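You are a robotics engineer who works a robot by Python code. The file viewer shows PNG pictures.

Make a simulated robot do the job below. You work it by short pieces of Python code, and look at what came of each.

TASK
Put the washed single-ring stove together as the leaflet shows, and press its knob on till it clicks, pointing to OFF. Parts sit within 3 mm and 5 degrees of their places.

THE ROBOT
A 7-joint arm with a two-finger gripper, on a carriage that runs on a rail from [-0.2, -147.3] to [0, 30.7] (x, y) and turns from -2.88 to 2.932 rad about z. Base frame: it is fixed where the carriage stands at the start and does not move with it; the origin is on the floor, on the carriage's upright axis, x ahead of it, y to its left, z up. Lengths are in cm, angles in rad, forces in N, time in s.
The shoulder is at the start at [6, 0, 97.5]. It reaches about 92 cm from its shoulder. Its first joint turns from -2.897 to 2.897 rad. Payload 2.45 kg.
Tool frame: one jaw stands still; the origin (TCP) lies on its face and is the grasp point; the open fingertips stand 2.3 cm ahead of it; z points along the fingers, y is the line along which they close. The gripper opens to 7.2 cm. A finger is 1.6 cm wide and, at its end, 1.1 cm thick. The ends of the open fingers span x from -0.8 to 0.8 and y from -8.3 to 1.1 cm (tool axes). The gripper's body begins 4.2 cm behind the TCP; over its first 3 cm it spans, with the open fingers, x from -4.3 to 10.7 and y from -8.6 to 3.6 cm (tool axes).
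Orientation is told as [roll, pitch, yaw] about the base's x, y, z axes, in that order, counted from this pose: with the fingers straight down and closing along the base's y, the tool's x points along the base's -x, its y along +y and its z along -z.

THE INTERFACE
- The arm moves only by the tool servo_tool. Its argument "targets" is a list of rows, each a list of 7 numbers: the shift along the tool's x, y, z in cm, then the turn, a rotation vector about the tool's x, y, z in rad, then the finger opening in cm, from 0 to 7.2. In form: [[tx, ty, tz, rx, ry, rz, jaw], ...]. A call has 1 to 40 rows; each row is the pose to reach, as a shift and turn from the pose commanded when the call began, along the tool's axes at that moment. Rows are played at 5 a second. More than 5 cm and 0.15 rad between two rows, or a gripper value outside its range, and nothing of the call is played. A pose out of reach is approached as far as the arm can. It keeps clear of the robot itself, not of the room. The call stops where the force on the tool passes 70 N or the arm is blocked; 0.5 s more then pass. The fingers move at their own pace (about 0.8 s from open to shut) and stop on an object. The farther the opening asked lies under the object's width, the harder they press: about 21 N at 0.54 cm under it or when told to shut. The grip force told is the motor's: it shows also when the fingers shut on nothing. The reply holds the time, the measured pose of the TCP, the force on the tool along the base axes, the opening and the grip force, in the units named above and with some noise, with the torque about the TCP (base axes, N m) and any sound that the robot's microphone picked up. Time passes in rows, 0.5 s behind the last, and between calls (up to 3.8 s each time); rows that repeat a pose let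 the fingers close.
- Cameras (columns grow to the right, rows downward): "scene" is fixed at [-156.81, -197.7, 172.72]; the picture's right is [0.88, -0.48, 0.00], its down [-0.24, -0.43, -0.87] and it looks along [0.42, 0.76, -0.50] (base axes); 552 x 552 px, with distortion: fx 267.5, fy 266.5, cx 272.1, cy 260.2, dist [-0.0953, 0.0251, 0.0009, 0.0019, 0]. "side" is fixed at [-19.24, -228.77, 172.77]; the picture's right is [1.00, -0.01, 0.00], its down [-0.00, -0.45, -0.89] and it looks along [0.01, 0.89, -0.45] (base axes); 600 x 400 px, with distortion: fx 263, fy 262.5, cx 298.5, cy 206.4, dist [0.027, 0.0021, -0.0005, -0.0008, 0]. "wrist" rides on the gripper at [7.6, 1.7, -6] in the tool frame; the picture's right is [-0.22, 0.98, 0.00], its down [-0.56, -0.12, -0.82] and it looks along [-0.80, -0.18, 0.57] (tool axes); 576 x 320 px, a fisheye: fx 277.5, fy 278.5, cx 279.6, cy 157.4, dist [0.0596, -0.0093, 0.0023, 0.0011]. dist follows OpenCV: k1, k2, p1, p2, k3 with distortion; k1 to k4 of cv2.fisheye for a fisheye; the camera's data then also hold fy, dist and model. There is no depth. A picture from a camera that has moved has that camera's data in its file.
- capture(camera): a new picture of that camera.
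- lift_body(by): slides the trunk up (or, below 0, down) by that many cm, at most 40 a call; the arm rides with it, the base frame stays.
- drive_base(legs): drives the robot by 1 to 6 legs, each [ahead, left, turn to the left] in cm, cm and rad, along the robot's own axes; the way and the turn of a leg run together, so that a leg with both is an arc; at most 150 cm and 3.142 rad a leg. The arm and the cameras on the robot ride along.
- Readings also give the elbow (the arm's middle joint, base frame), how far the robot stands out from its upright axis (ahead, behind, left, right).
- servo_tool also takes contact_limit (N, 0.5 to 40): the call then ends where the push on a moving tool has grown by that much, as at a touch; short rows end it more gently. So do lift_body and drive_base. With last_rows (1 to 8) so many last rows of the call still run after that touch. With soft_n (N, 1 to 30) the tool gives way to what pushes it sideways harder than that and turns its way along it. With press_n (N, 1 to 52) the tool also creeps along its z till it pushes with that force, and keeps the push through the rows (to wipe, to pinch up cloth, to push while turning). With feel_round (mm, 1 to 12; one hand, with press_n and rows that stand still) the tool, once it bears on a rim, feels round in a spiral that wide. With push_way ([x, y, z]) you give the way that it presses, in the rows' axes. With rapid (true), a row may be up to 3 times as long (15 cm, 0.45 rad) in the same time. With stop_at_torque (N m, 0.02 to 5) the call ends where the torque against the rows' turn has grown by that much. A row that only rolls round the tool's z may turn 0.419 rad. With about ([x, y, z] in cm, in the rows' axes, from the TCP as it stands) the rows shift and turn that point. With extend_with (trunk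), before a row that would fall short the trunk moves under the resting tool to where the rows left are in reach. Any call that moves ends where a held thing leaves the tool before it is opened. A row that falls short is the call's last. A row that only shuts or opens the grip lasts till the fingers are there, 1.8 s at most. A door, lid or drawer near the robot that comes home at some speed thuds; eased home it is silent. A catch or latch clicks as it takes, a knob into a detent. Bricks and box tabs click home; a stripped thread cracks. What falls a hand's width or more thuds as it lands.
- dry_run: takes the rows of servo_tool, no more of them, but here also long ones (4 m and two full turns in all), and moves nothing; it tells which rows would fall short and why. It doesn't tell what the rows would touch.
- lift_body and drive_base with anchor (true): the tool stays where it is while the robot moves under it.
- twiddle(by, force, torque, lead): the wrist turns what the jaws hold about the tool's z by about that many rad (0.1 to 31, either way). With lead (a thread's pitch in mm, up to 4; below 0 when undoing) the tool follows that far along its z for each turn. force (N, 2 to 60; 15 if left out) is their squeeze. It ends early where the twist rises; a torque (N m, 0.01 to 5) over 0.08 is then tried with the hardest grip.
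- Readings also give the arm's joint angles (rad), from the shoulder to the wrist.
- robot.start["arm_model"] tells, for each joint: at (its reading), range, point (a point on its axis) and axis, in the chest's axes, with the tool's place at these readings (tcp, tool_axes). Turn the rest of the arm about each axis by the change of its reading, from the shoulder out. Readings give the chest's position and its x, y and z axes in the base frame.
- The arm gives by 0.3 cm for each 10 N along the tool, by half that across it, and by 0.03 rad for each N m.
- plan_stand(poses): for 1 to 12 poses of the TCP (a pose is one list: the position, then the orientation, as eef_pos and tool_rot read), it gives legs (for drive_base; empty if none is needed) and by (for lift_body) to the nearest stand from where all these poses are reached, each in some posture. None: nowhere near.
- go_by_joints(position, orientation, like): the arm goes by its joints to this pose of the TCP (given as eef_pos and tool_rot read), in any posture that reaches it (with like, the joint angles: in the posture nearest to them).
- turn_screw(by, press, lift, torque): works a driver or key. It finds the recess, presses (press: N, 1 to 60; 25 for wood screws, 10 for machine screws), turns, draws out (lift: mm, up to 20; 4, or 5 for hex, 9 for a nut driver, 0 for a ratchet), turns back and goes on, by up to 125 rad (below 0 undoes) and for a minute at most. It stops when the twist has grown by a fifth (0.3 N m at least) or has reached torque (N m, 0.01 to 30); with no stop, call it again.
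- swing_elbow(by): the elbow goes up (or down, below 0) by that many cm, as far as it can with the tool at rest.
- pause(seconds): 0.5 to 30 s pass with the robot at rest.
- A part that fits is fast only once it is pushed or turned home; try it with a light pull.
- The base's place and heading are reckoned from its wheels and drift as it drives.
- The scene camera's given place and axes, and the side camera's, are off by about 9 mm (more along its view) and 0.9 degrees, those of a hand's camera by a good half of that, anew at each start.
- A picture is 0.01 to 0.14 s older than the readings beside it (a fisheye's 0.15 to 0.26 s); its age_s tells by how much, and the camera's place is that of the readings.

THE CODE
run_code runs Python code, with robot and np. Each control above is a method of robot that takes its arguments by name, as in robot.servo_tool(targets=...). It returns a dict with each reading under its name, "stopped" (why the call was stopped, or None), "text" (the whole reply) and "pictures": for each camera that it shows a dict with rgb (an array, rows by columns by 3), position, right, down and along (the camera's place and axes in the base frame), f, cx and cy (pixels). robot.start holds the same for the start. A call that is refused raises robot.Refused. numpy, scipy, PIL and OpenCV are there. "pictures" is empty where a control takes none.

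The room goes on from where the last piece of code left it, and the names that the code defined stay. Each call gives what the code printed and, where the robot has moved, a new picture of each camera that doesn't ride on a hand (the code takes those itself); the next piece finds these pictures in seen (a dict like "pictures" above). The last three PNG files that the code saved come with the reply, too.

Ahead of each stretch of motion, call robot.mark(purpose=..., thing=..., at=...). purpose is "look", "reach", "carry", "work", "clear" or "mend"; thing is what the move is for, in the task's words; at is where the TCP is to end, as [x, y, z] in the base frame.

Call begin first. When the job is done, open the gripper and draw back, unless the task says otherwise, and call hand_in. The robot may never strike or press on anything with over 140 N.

Request:
begin()

```text
The code runs in /workdir/runs/start0.
time_s: 0.0
eef_pos: [4.82, -38.69, 118.09]
tool_rot: [0.001, 0.0, 0.0]
ft_force: [0.3, 0.4, 0.4]
moment: [0.02, -0.02, 0.01]
width: 7.22
grasp_force: 0.1
joint angles: [1.901, 0.063, 0.319, 1.677, -0.531, 1.686, -2.091]
elbow: [4.92, -6.14, 137.79]
trunk travel left (down, up): [-45.8, 13.2]
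robot x, y, heading: [0.08, 0.11, 0.001]
stands out: [21.9, 22.8, 51.7, 168.3]
chest position: [0.14, -0.0, 97.61]
chest axes: [[1.0, 0.0, 0.0], [0.0, 1.0, 0.0], [0.0, 0.0, 1.0]]
at 0 s; pictures: scene, side
```

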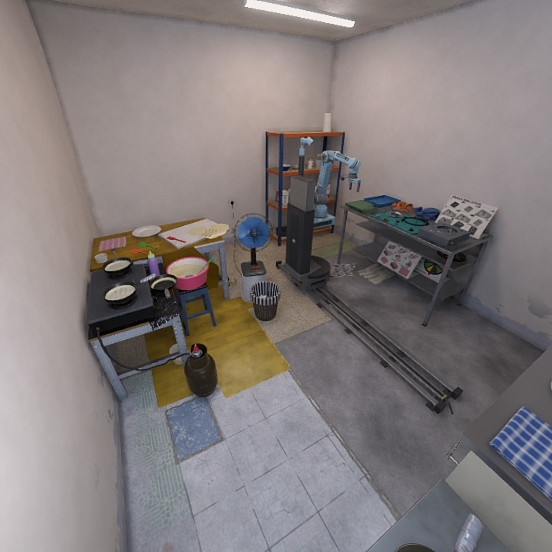

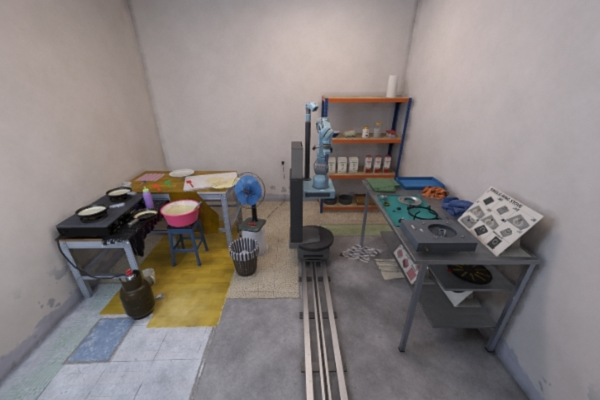

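```python
from PIL import Image
import cv2, json
print(robot.start.keys())
print(robot.start['text'])
print(robot.start['arm_model'])
for k,p in robot.start['pictures'].items():
    print(k,{a:b for a,b in p.items() if a!='rgb'})
def crop(p,box,s,name):
    im=Image.fromarray(p['rgb'] if isinstance(p,dict) else p).crop(box)
    im=im.resize((int(im.width*s),int(im.height*s)),Image.LANCZOS); im.save(name)
P=robot.start['pictures']
crop(P['scene'],(330,170,510,300),6,'a.png')
crop(P['side'],(350,160,560,300),5,'b.png')
w=robot.capture(camera='wrist')
print(w['text'])
Image.fromarray(w['pictures']['wrist']['rgb']).save('c.png')
```

```text
dict_keys(['stopped', 'text', 'time_s', 'eef_pos', 'tool_rot', 'ft_force', 'moment', 'width', 'grasp_force', 'joint angles', 'elbow', 'trunk travel left (down, up)', 'robot x, y, heading', 'stands out', 'chest position', 'chest axes', 'pictures', 'arm_model'])
time_s: 0.0
eef_pos: [4.82, -38.69, 118.09]
tool_rot: [0.001, 0.0, 0.0]
ft_force: [0.3, 0.4, 0.4]
moment: [0.02, -0.02, 0.01]
width: 7.22
grasp_force: 0.1
joint angles: [1.901, 0.063, 0.319, 1.677, -0.531, 1.686, -2.091]
elbow: [4.92, -6.14, 137.79]
trunk travel left (down, up): [-45.8, 13.2]
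robot x, y, heading: [0.08, 0.11, 0.001]
stands out: [21.9, 22.8, 51.7, 168.3]
chest position: [0.14, -0.0, 97.61]
chest axes: [[1.0, 0.0, 0.0], [0.0, 1.0, 0.0], [0.0, 0.0, 1.0]]
{'at': [1.90031, 0.06231, 0.3187, 1.67656, -0.5311, 1.68564, -2.09038], 'range': [[-2.86234, 2.86234], [-1.46608, 2.05949], [-2.56563, 2.56563], [0.03491, 2.56563], [-2.86234, 2.86234], [-2.86234, 2.86234], [-3.00197, 3.00197]], 'point': [[6.0, 0.0, -16.84], [6.0, 0.0, 0.0], [5.75, -0.72, 12.15], [5.14, -6.21, 40.28], [4.98, -17.07, 42.36], [4.8, -38.81, 38.74], [4.8, -38.81, 31.74]], 'axis': [[0.0, 0.0, -1.0], [0.9462, -0.3236, 0.0], [-0.0201, -0.0589, 0.9981], [0.9997, -0.0115, 0.0195], [-0.0082, -0.9864, -0.1641], [0.7516, -0.4301, -0.5001], [0.0, -0.0002, -1.0]], 'slides': [False, False, False, False, False, False, False], 'tcp': [4.8, -38.81, 20.58], 'tool_axes': [[-1.0, 0.0001, 0.0], [0.0001, 1.0, -0.0002], [0.0, -0.0002, -1.0]]}
scene {'position': array([-156.81, -197.7 ,  172.72]), 'right': array([ 0.8756, -0.483 ,  0.    ]), 'down': array([-0.2399, -0.435 , -0.8679]), 'along': array([ 0.4192,  0.76  , -0.4968]), 'f': 267.5, 'cx': 272.1, 'cy': 260.2, 'fy': 266.5, 'dist': array([-0.0953,  0.0251,  0.0009,  0.0019,  0.    ]), 'model': 'radial', 'age_s': 0.062}
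wrist {'position': array([ -2.71, -37.16, 123.97]), 'right': array([ 0.2176,  0.976 , -0.0016]), 'down': array([ 0.56  , -0.1236,  0.8192]), 'along': array([ 0.7994, -0.1791, -0.5736]), 'f': 277.5, 'cx': 279.6, 'cy': 157.4, 'fy': 278.5, 'dist': array([ 0.0596, -0.0093,  0.0023,  0.0011]), 'model': 'fisheye', 'age_s': 0.164}
side {'position': array([ -19.24, -228.77,  172.77]), 'right': array([ 0.9999, -0.0109,  0.    ]), 'down': array([-0.0049, -0.4525, -0.8918]), 'along': array([ 0.0097,  0.8917, -0.4525]), 'f': 263.0, 'cx': 298.5, 'cy': 206.4, 'fy': 262.5, 'dist': array([ 0.027 ,  0.0021, -0.0005, -0.0008,  0.    ]), 'model': 'radial', 'age_s': 0.042}
taken
at 0 s; pictures: a.png, b.png, c.png
```

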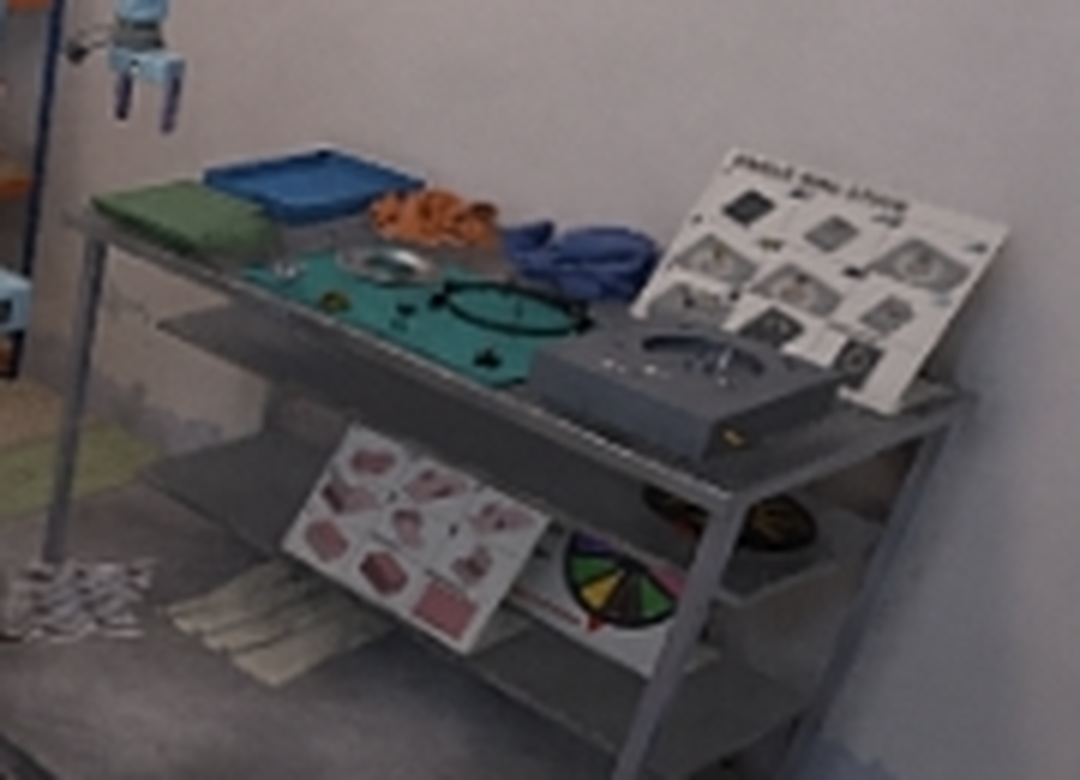

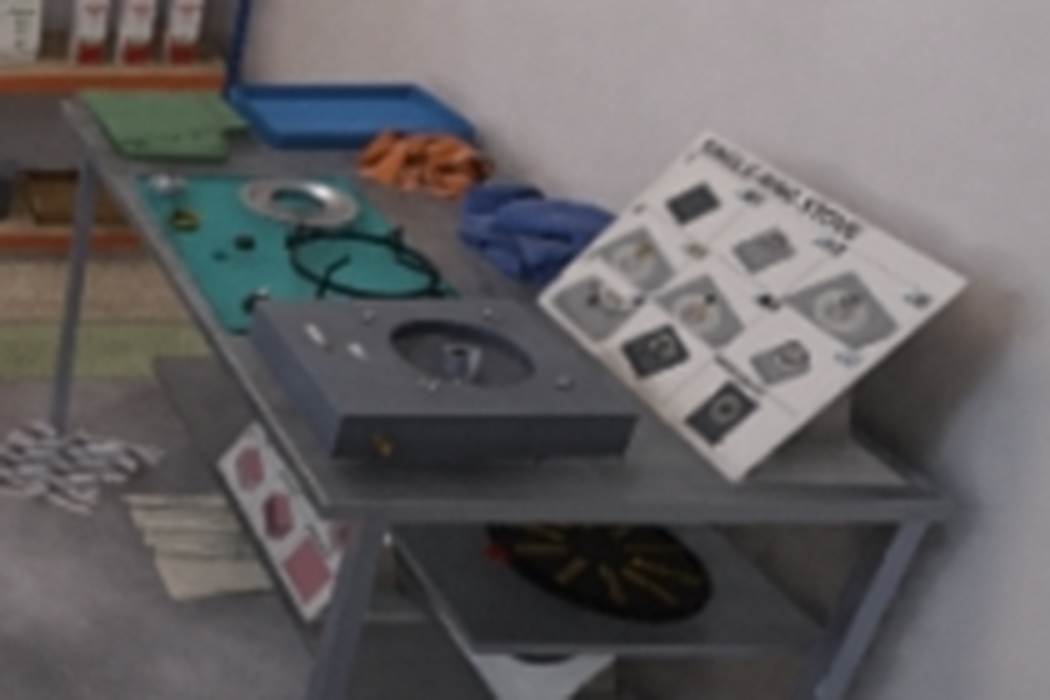

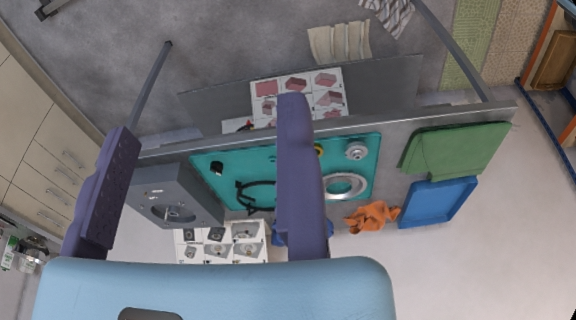

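```python
from scipy.spatial.transform import Rotation as Rot
def KD(p): return np.array([[p['f'],0,p['cx']],[0,p['fy'],p['cy']],[0,0,1.]]), np.array(p['dist'],float)
def CR(p): return np.array([p['right'],p['down'],p['along']],float).T
def rays(p,uv):
    K,D=KD(p); uv=np.array(uv,float).reshape(-1,1,2)
    if p['model']=='fisheye':
        m=(uv[:,0,:]-[p['cx'],p['cy']])/[p['f'],p['fy']]; td=np.linalg.norm(m,axis=1); t=td.copy()
        for _ in range(20):
            t=td/(1+D[0]*t**2+D[1]*t**4+D[2]*t**6+D[3]*t**8)
        d=np.c_[m/np.maximum(td,1e-9)[:,None]*np.sin(t)[:,None],np.cos(t)]
    else:
        n=cv2.undistortPoints(uv,K,D)[:,0,:]; d=np.c_[n,np.ones(len(n))]
    d=d@CR(p).T
    return d/np.linalg.norm(d,axis=1)[:,None]
def proj(p,X):
    X=np.array(X,float).reshape(-1,3); c=(X-p['position'])@CR(p); K,D=KD(p)
    if p['model']=='fisheye':
        r=np.linalg.norm(c[:,:2],axis=1); t=np.arctan2(r,c[:,2]); td=t*(1+D[0]*t**2+D[1]*t**4+D[2]*t**6+D[3]*t**8)
        m=c[:,:2]/np.maximum(r,1e-9)[:,None]*td[:,None]
        return m*[p['f'],p['fy']]+[p['cx'],p['cy']]
    return cv2.projectPoints(c,np.zeros(3),np.zeros(3),K,D)[0][:,0,:]
def onz(p,uv,z):
    d=rays(p,uv); o=np.array(p['position']); return o+d*((z-o[2])/d[:,2])[:,None]
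def tri(obs):
    A=np.zeros((3,3));b=np.zeros(3)
    for p,uv in obs:
        d=rays(p,uv)[0]; M=np.eye(3)-np.outer(d,d); A+=M; b+=M@p['position']
    X=np.linalg.solve(A,b)
    return X.round(2),[np.round(proj(p,X)[0]-uv,1) for p,uv in obs]
np.set_printoptions(suppress=True,precision=3,linewidth=160)
S,D_,W0=P['scene'],P['side'],w['pictures']['wrist']
sc=lambda x,y:(330+(x+.5)/6-.5,170+(y+.5)/6-.5); sd=lambda x,y:(350+(x+.5)/5-.5,160+(y+.5)/5-.5)
for n,a,b in [('leaf TL',(733,147),(706,133)),('leaf TR',(1008,225),(970,280)),('leaf BR',(890,413),(735,480)),('leaf BL',(632,312),(539,299)),
 ('stove near corner top',(714,421),(342,416)),('stove far top',(845,375),(637,414)),('stove 3',(537,355),(255,303)),('table corner',(735,497),(328,508)),('table c2',(975,392),(953,503)),('table c3',(62,212),(63,102)),
 ('tray',(388,264),(300,203)),('brass',(334,300),(184,219)),('silver',(284,268),(168,185)),('knob',(488,357),(256,303)),('cap',(405,309),(244,242)),('support',(513,308),(364,264)),('socket',(722,352),(459,352))]:
    print(n,tri([(S,sc(*a)),(D_,sd(*b))]))
crop(W0,(110,110,410,280),4,'a.png')
Image.open('a.png').rotate(180).save('a.png')
```

```text
leaf TL (array([108.34, -68.51, 106.34]), [array([-0. ,  0.8]), array([ 0.2, -1.1])])
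leaf TR (array([ 108.02, -109.04,  106.4 ]), [array([-0. ,  0.5]), array([ 0.1, -0.8])])
leaf BR (array([  93.09, -109.05,   80.67]), [array([0. , 0.3]), array([ 0. , -0.4])])
leaf BL (array([ 94.17, -67.76,  80.78]), [array([0. , 0.6]), array([ 0.1, -0.8])])
stove near corner top (array([  49.61, -105.54,   87.3 ]), [array([0.1, 0.6]), array([ 0. , -0.8])])
stove far top (array([  82.33, -105.74,   87.39]), [array([0. , 0.4]), array([ 0. , -0.5])])
stove 3 (array([ 49.14, -79.7 ,  86.93]), [array([0. , 0.4]), array([ 0. , -0.4])])
table corner (array([  46.58, -112.59,   80.1 ]), [array([0.1, 0.8]), array([ 0. , -1.1])])
table c2 (array([ 115.44, -111.13,   79.67]), [array([0.1, 0.7]), array([-0. , -1.2])])
table c3 (array([46.57, 15.39, 79.2 ]), [array([0.1, 1.1]), array([ 0.1, -1.2])])
tray (array([ 72.97, -36.23,  81.44]), [array([0.1, 1.1]), array([ 0.1, -1.4])])
brass (array([ 52.35, -42.33,  81.19]), [array([0. , 0.7]), array([ 0.1, -0.9])])
silver (array([ 53.02, -31.12,  82.38]), [array([0.1, 1.1]), array([ 0.1, -1.3])])
knob (array([ 53.77, -69.83,  81.6 ]), [array([0.1, 0.7]), array([ 0.1, -0.9])])
cap (array([ 58.73, -50.95,  81.52]), [array([0. , 0.8]), array([ 0.1, -0.9])])
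support (array([ 72.59, -60.39,  82.62]), [array([0. , 0.7]), array([ 0.1, -0.9])])
socket (array([ 66.96, -95.8 ,  89.75]), [array([0.1, 0.7]), array([ 0.1, -1. ])])
at 0 s; pictures: a.png
```

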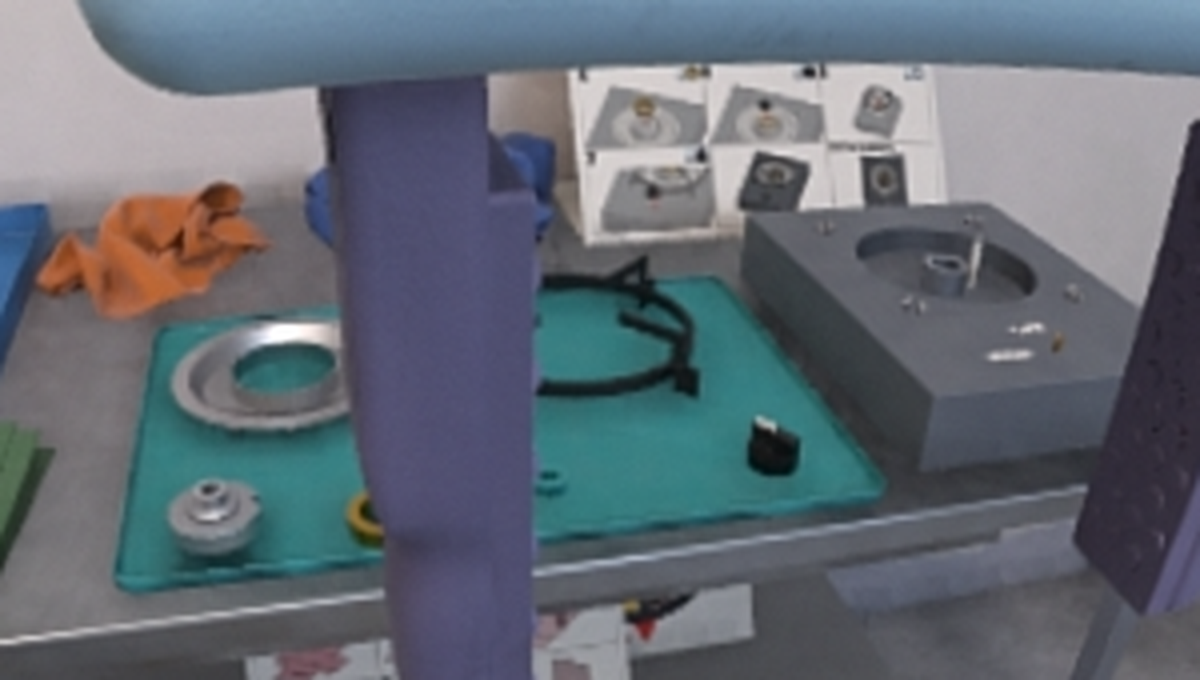

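```python
def cap(cam='wrist',n=1):
    ps=[robot.capture(camera=cam)['pictures'][cam] for _ in range(n)]
    p=dict(ps[-1]); p['flt']=np.mean([q['rgb'].astype(np.float32) for q in ps],0); p['rgb']=np.clip(p['flt']+.5,0,255).astype(np.uint8)
    for k in ('position','right','down','along'): p[k]=np.mean([q[k] for q in ps],0)
    return p
def rect(p,O,U,V,w,h,name=None,gain=1):
    O,U,V=map(lambda a:np.array(a,float),(O,U,V))
    g=np.stack(np.meshgrid(np.arange(w),np.arange(h)),-1).reshape(-1,2)
    uv=proj(p,O+g[:,:1]/w*U+g[:,1:]/h*V).reshape(h,w,2).astype(np.float32)
    im=cv2.remap(p['rgb'],uv[...,0],uv[...,1],cv2.INTER_CUBIC)
    im=np.clip(im*float(gain),0,255).astype(np.uint8)
    if name: Image.fromarray(im).save(name)
    return im
D1=cap('side',8); S1=cap('scene',8)
rect(D1,(109,-67,107.5),(0,-43,0),(-16,0,-28),1000,740,'a.png',1.3)
rect(S1,(109,-67,107.5),(0,-43,0),(-16,0,-28),1000,740,'b.png',1.3)
crop(D1,(370,185,490,260),9,'c.png')
print(robot.capture(camera='wrist').keys())
```

```text
dict_keys(['stopped', 'text', 'taken', 'pictures'])
at 0 s; pictures: a.png, b.png, c.png
```

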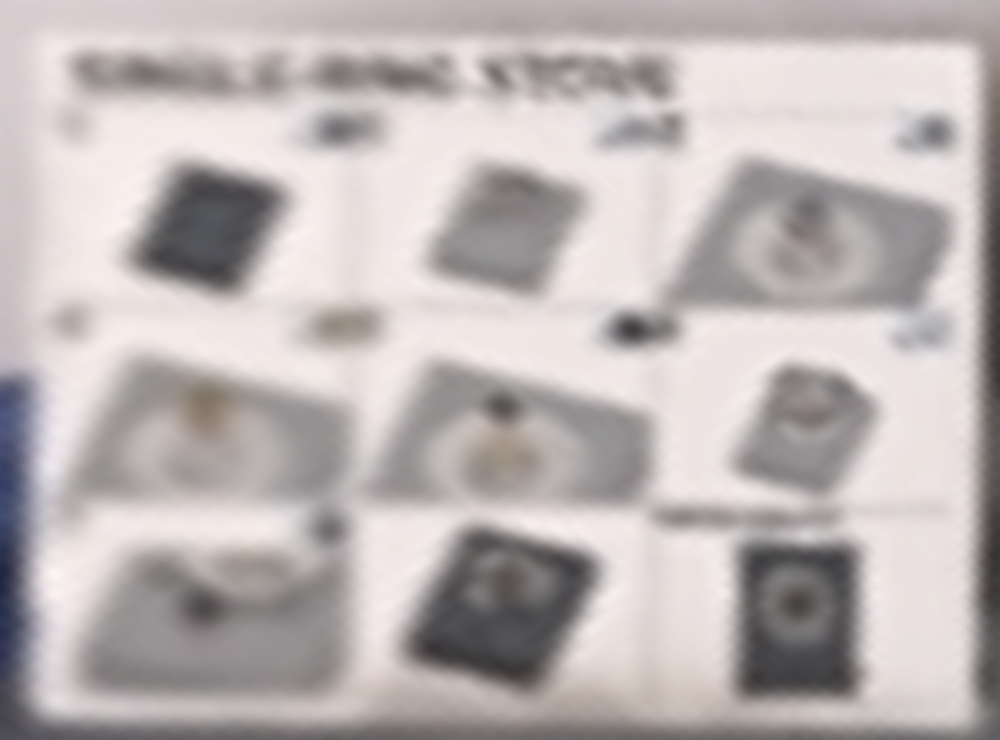

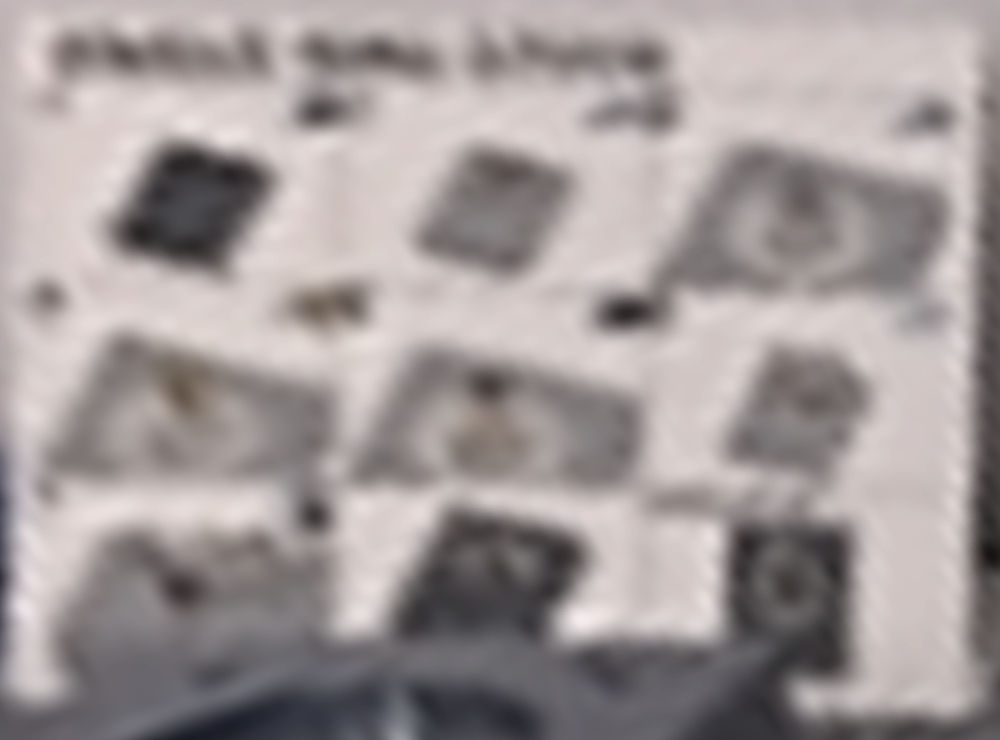

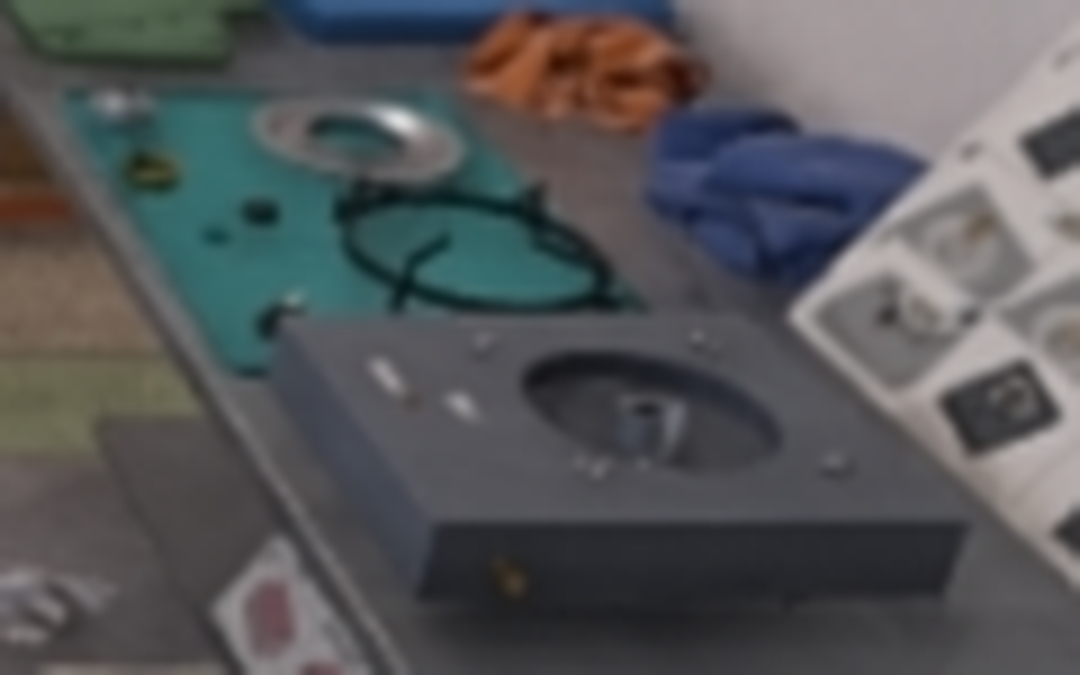

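```python
R0=np.diag([-1.,1,-1])
def RR(rpy): return Rot.from_euler('xyz',rpy).as_matrix()@R0
def RPY(R): return Rot.from_matrix(R@R0.T).as_euler('xyz')
ST={}
def upd(r,show=True):
    ST['r']=r; ST['p']=np.array(r['eef_pos'],float); ST['R']=RR(r['tool_rot'])
    if show: print(r['text'])
    return r
robot.mark(purpose='look',thing='leaflet and stove',at=[4.8,-108.7,118])
r=upd(robot.drive_base(legs=[[0,-70,0]]))
def row(p,R,jaw,p0=None,Rb=None):
    p0=ST['p'] if p0 is None else p0; Rb=ST['R'] if Rb is None else Rb
    return [*map(float,Rb.T@(np.array(p)-p0)),*map(float,Rot.from_matrix(Rb.T@R).as_rotvec()),float(jaw)]
d=robot.dry_run(targets=[row([30,-105,113],RR([0,0,0]),7.2),row([52,-90,104],RR([0,0,0]),7.2),row([76,-88,102],RR([0,-0.28,0]),7.2)])
print(d['text'])
```

```text
time_s: 4.0
eef_pos: [4.66, -108.45, 118.01]
tool_rot: [0.001, 0.0, 0.0]
ft_force: [0.8, 0.8, 1.3]
moment: [0.05, -0.02, 0.0]
width: 7.22
grasp_force: 0.0
joint angles: [1.901, 0.063, 0.319, 1.676, -0.531, 1.686, -2.091]
elbow: [5.15, -76.06, 137.74]
trunk travel left (down, up): [-45.8, 13.2]
robot x, y, heading: [0.07, -69.64, -0.002]
stands out: [21.9, 22.8, 121.4, 98.6]
chest position: [-0.07, -69.7, 97.43]
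chest axes: [[1.0, 0.0, 0.0], [0.0, 1.0, 0.0], [0.0, 0.0, 1.0]]
every row is in reach
at 4 s; pictures: scene, side
```

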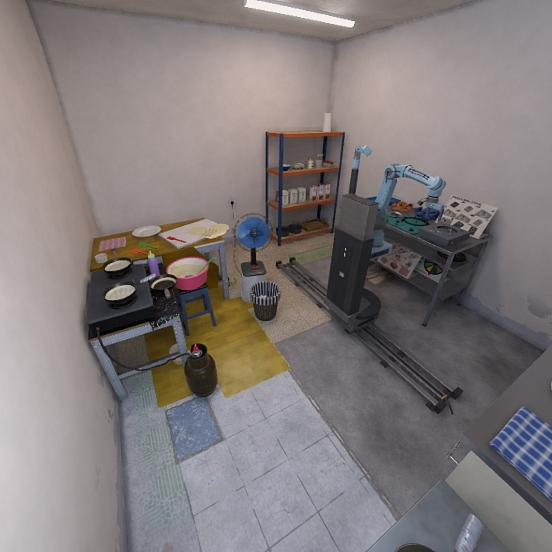

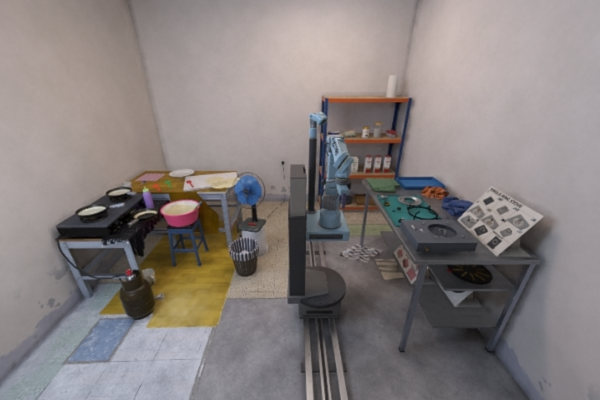

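```python
from scipy.interpolate import PchipInterpolator
ST['cp']=ST['p'].copy(); ST['cR']=RR([0,0,0]); ST['jaw']=7.2
def path(wps,v=4.0,wv=0.12,ease=True,p0=None,Rb=None,j0=None,minn=2):
    # wps: list of (pos, R, jaw); smooth rows from commanded pose
    p0=ST['cp'] if p0 is None else p0; Rb=ST['cR'] if Rb is None else Rb; j0=ST['jaw'] if j0 is None else j0
    Q=[np.r_[p0,RPY(Rb),j0]]
    for p,R,j in wps:
        e=RPY(R); e[2]=Q[-1][5]+(e[2]-Q[-1][5]+np.pi)%(2*np.pi)-np.pi
        Q.append(np.r_[p,e,j])
    Q=np.array(Q)
    seg=np.maximum(np.maximum(np.linalg.norm(np.diff(Q[:,:3],axis=0),axis=1)/v,np.linalg.norm(np.diff(Q[:,3:6],axis=0),axis=1)/wv),0.3)
    s=np.r_[0,np.cumsum(seg)]; f=PchipInterpolator(s,Q)
    n=max(minn,int(np.ceil(s[-1]))+(2 if ease else 0))
    while True:
        wgt=np.ones(n)
        if ease: wgt=np.minimum(1,np.minimum(np.arange(n)+.8,n-np.arange(n)-.3)/2.6)
        q=f(np.cumsum(wgt)/wgt.sum()*s[-1]); qq=np.vstack([Q[0],q])
        if np.linalg.norm(np.diff(qq[:,:3],axis=0),axis=1).max()<min(4.9,v*1.25) and np.linalg.norm(np.diff(qq[:,3:6],axis=0),axis=1).max()<0.14: break
        n+=1
    return [row(a[:3],RR(a[3:6]),np.clip(a[6],0,7.2),p0,Rb) for a in q]
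def brief(r):
    print('t',r['time_s'],'pos',r['eef_pos'],'rot',r['tool_rot'],'F',r['ft_force'],'M',r['moment'],'w',r['width'],'g',r['grasp_force'],'stop',r['stopped'])
    known=('time_s','eef_pos','tool_rot','ft_force:','moment:','width','grasp_force','elbow','trunk','robot x','stands out','chest')
    for l in r['text'].split('\n'):
        if not l.startswith(known): print('   ',l)
def move(wps,hold=0,v=4.0,wv=0.12,ease=True,minn=2,**kw):
    rows=path(wps,v,wv,ease,minn=minn); rows+= [rows[-1]]*hold
    r=upd(robot.servo_tool(targets=rows,**kw),False); brief(r)
    ST['jaw']=wps[-1][2]
    if r['stopped'] or 'press_n' in kw or 'soft_n' in kw: ST['cp']=ST['p'].copy(); ST['cR']=ST['R'].copy()
    else: ST['cp']=np.array(wps[-1][0],float); ST['cR']=wps[-1][1]
    return r
def show(p,name='a.png',s=2.2,box=None,gain=1.0,gamma=1.0):
    a=(255*np.clip(p['flt']*gain/255,0,1)**gamma).astype(np.uint8)
    im=Image.fromarray(a)
    if box: im=im.crop(box)
    im.resize((int(im.width*s),int(im.height*s)),Image.BICUBIC).save(name)
I0=RR([0,0,0])
robot.mark(purpose='look',thing='stove and leaflet',at=[55,-103,100])
r=move([([30,-108,111],I0,7.2),([55,-103,100],I0,7.2)])
print(r['pictures'].keys())
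W1=cap('wrist',6); show(W1); print(W1['position'])
```

```text
t 7.5 pos [55.18, -103.01, 100.01] rot [0.001, 0.002, 0.0] F [0.7, 0.3, -0.1] M [-0.03, 0.04, 0.03] w 7.22 g 0.0 stop None
    joint angles: [0.883, 0.716, 0.522, 1.295, -0.773, 1.45, -0.764]
    joints allow a turn about the tool's z of: [5.585, -2.443]
dict_keys([])
[  47.73 -101.32  106.05]
at 8 s; pictures: scene, side, a.png
```

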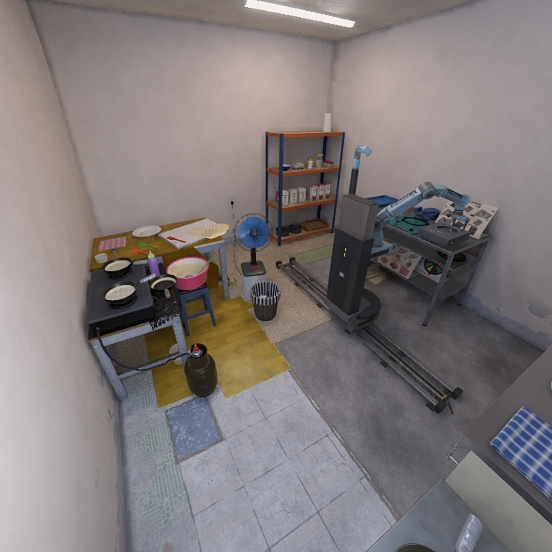

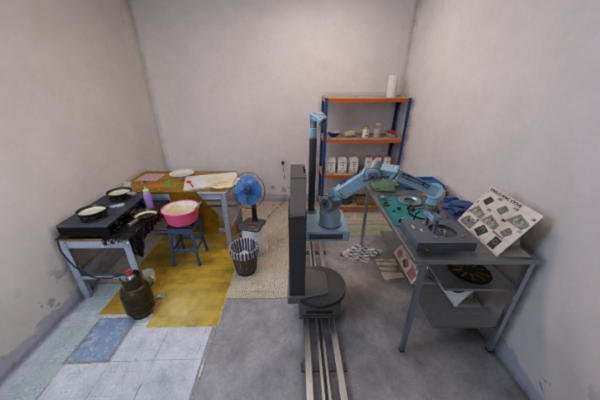

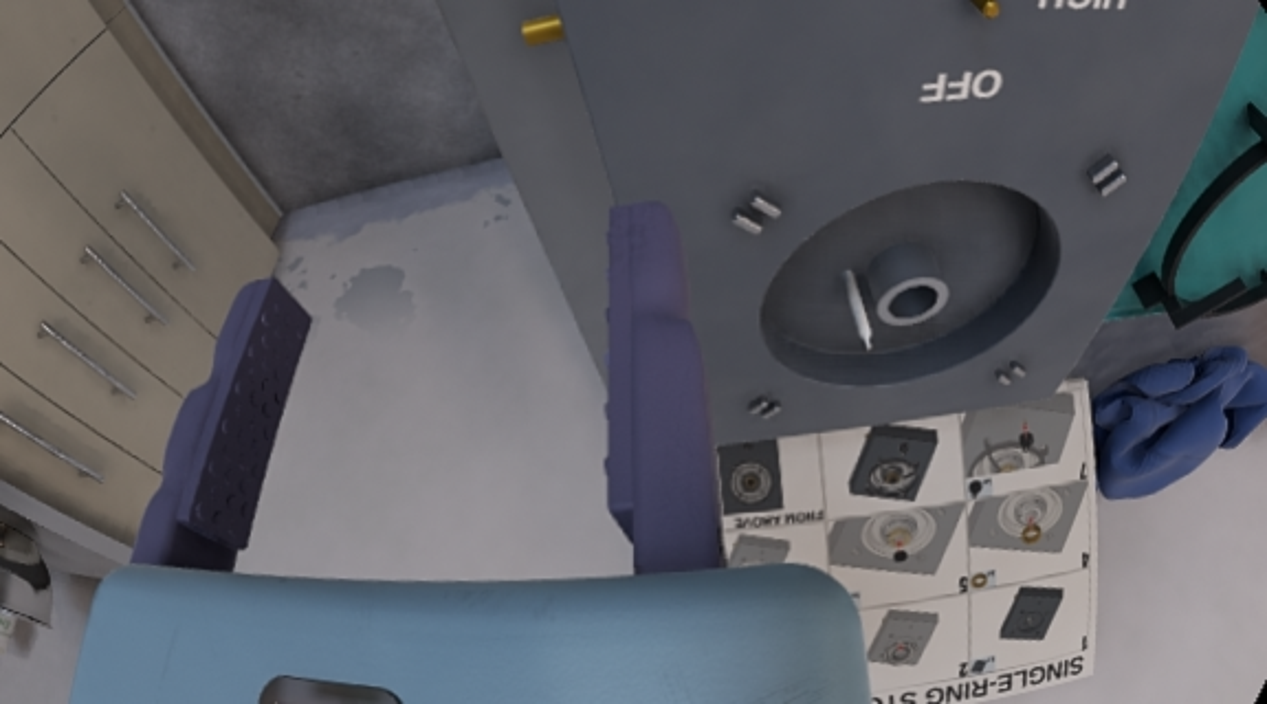

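```python
from PIL import ImageDraw
def top(p,c,half,z,name='a.png',n=900,gain=1.0,step=None,gamma=1.0,marks=None):
    # x up, y left
    im=rect(p,(c[0]+half,c[1]+half,z),(0,-2*half,0),(-2*half,0,0),n,n,None,gain)
    im=Image.fromarray((255*(im/255.)**gamma).astype(np.uint8)); d=ImageDraw.Draw(im); k=n/2/half
    step=step or (1 if half<=8 else 2 if half<20 else 5)
    for x in np.arange(np.ceil((c[0]-half)/step)*step,c[0]+half,step):
        v=(c[0]+half-x)*k; d.line([(0,v),(12,v)],fill='yellow'); d.text((14,v-5),'%g'%x,fill='yellow')
    for y in np.arange(np.ceil((c[1]-half)/step)*step,c[1]+half,step):
        u=(c[1]+half-y)*k; d.line([(u,0),(u,12)],fill='yellow'); d.text((u-8,14),'%g'%y,fill='yellow')
    for m in (marks if marks is not None else []):
        u=(c[1]+half-m[1])*k; v=(c[0]+half-m[0])*k; d.ellipse([u-1.5,v-1.5,u+1.5,v+1.5],fill='red')
    if name: im.save(name)
    return im
top(W1,(67,-93),17,87,'a.png',gain=1.4)
rect(W1,(109,-67,107.5),(0,-43,0),(-16,0,-28),1200,880,'b.png',1.3)
show(W1,'c.png',5,(320,0,530,200),1.4)
```

```text
at 8 s; pictures: a.png, b.png, c.png
```

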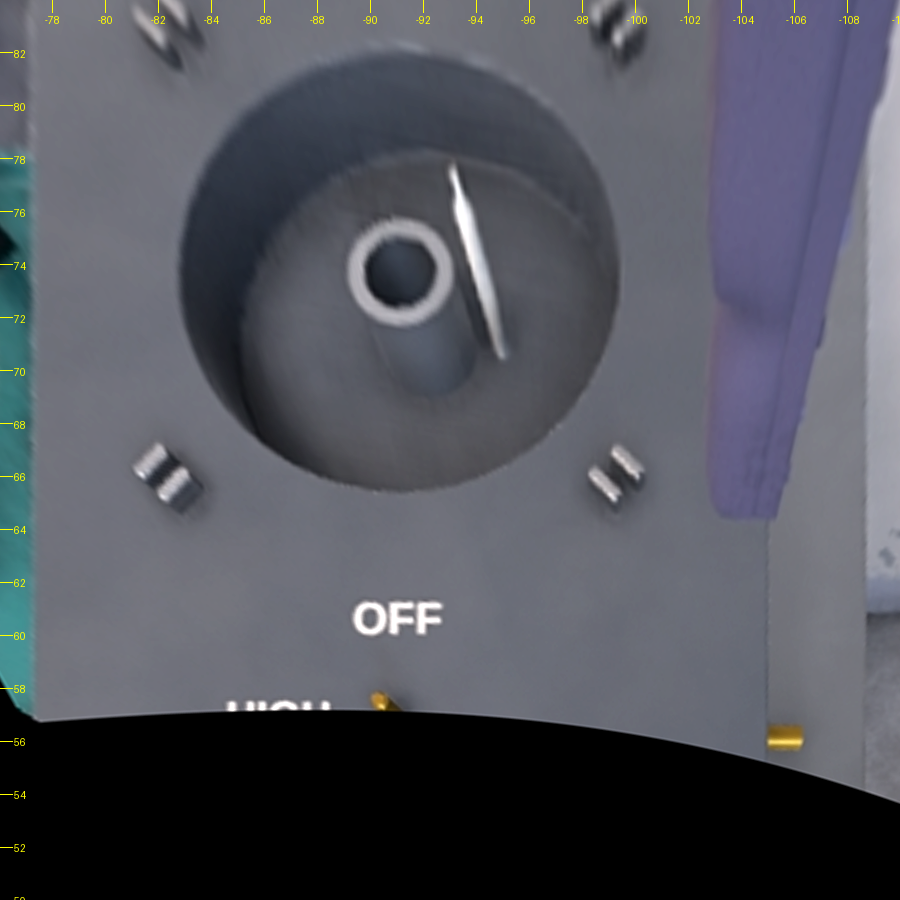

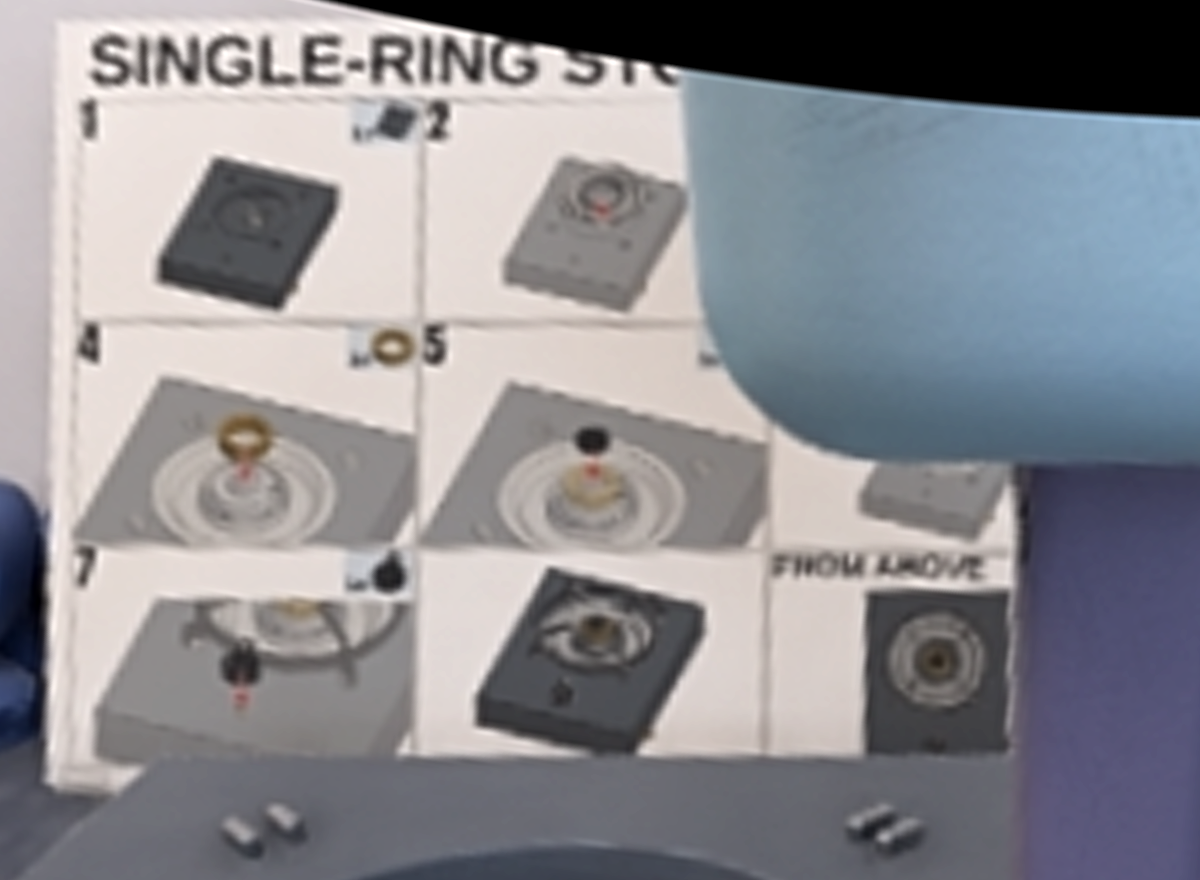

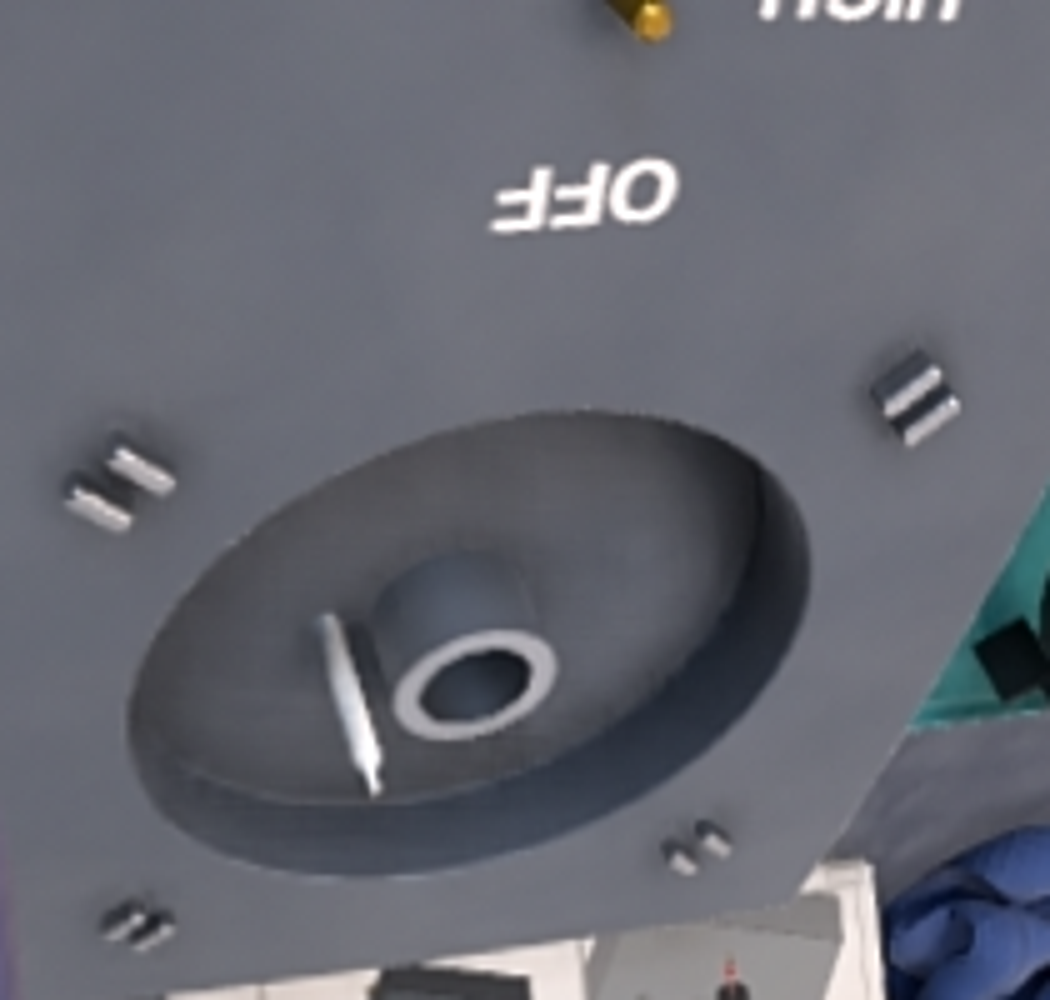

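```python
robot.mark(purpose='look',thing='leaflet',at=[76,-91,102])
r=move([([76,-91,102],RR([0,-0.28,0]),7.2)])
W2=cap('wrist',8); show(W2); print(W2['position'])
rect(W2,(109,-67,107.5),(0,-43,0),(-16,0,-28),1500,1100,'b.png',1.2);
```

```text
t 9.7 pos [76.2, -91.07, 102.17] rot [0.004, -0.276, 0.001] F [0.4, -0.6, -0.5] M [0.01, 0.0, -0.02] w 7.22 g 0.0 stop None
    joint angles: [0.449, 1.035, 0.513, 0.578, -0.846, 1.573, -0.649]
    joints allow a turn about the tool's z of: [3.84, -2.443]
[ 67.22 -89.58 105.47]
at 10 s; pictures: scene, side, a.png, b.png
```

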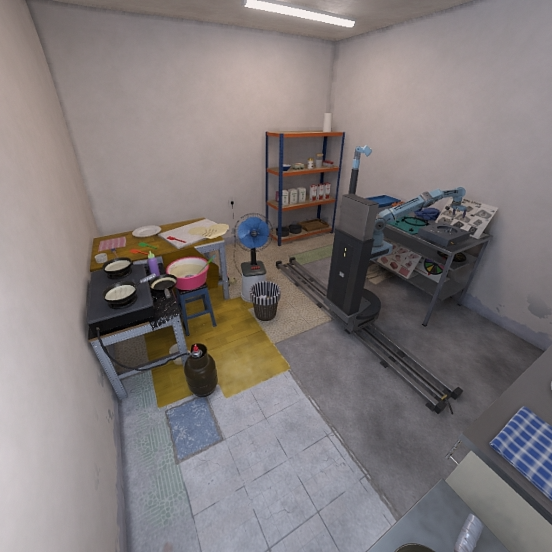

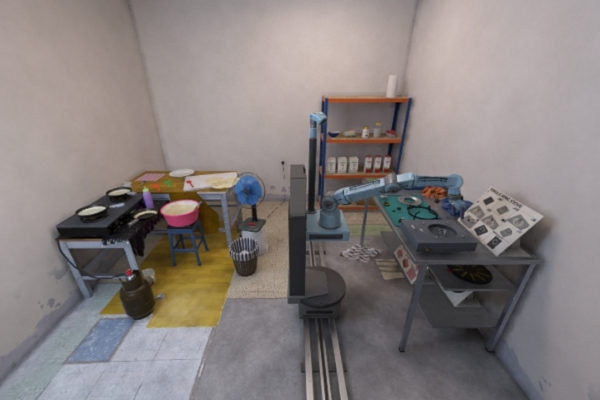

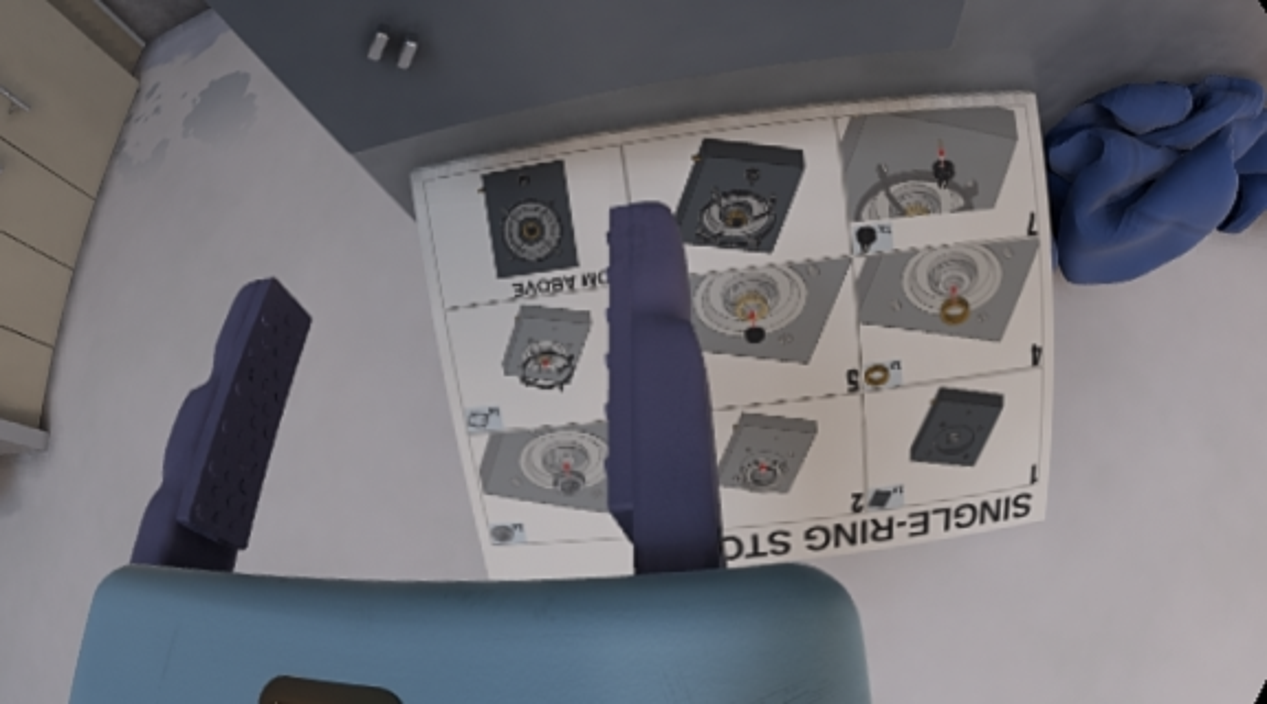

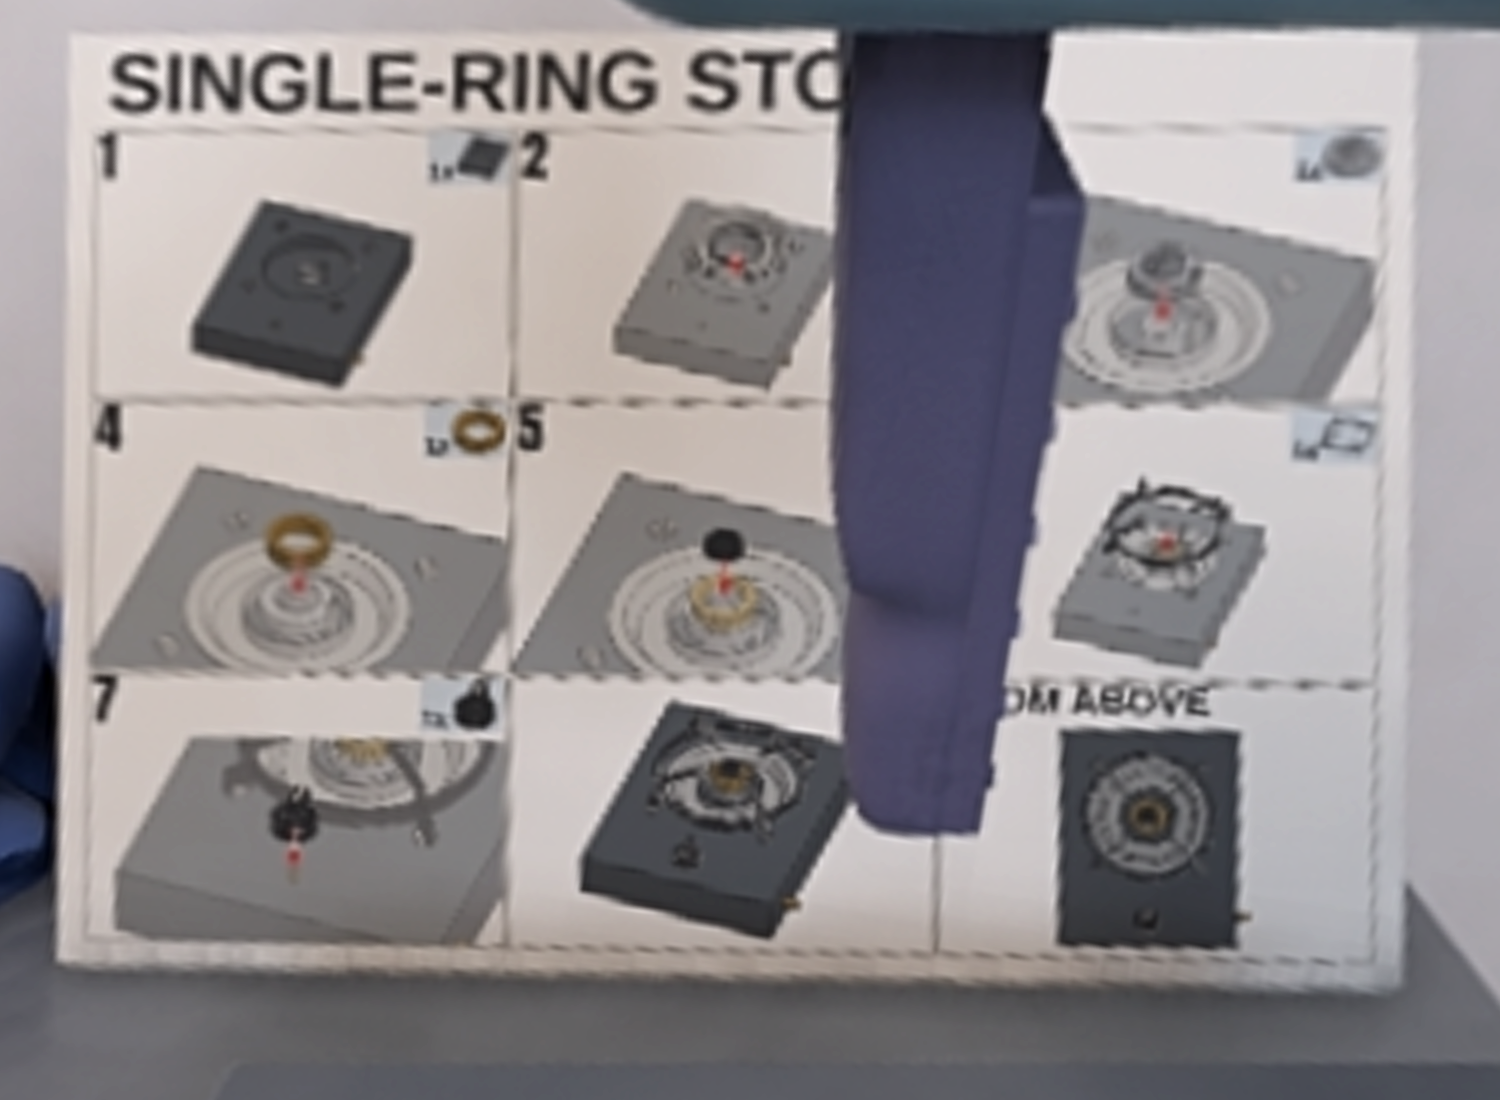

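```python
big=rect(W2,(109,-67,107.5),(0,-43,0),(-16,0,-28),4500//2,3300//2,None,1.15)
def pan(x,y,h=110):
    k=1.5; return Image.fromarray(big).crop((int((x-h)*k),int((y-h)*k),int((x+h)*k),int((y+h)*k))).resize((480,480),Image.BICUBIC)
M=Image.new('RGB',(1440,960))
for i,(x,y) in enumerate([(735,270),(1165,300),(300,580),(725,580),(1165,540),(1150,835)]): M.paste(pan(x,y),(i%3*480,i//3*480))
M.save('a.png')
M=Image.new('RGB',(1440,480))
for i,(x,y) in enumerate([(310,810),(725,800),(450,740)]): M.paste(pan(x,y),(i%3*480,i//3*480))
M.save('b.png')
```

```text
at 10 s; pictures: a.png, b.png
```

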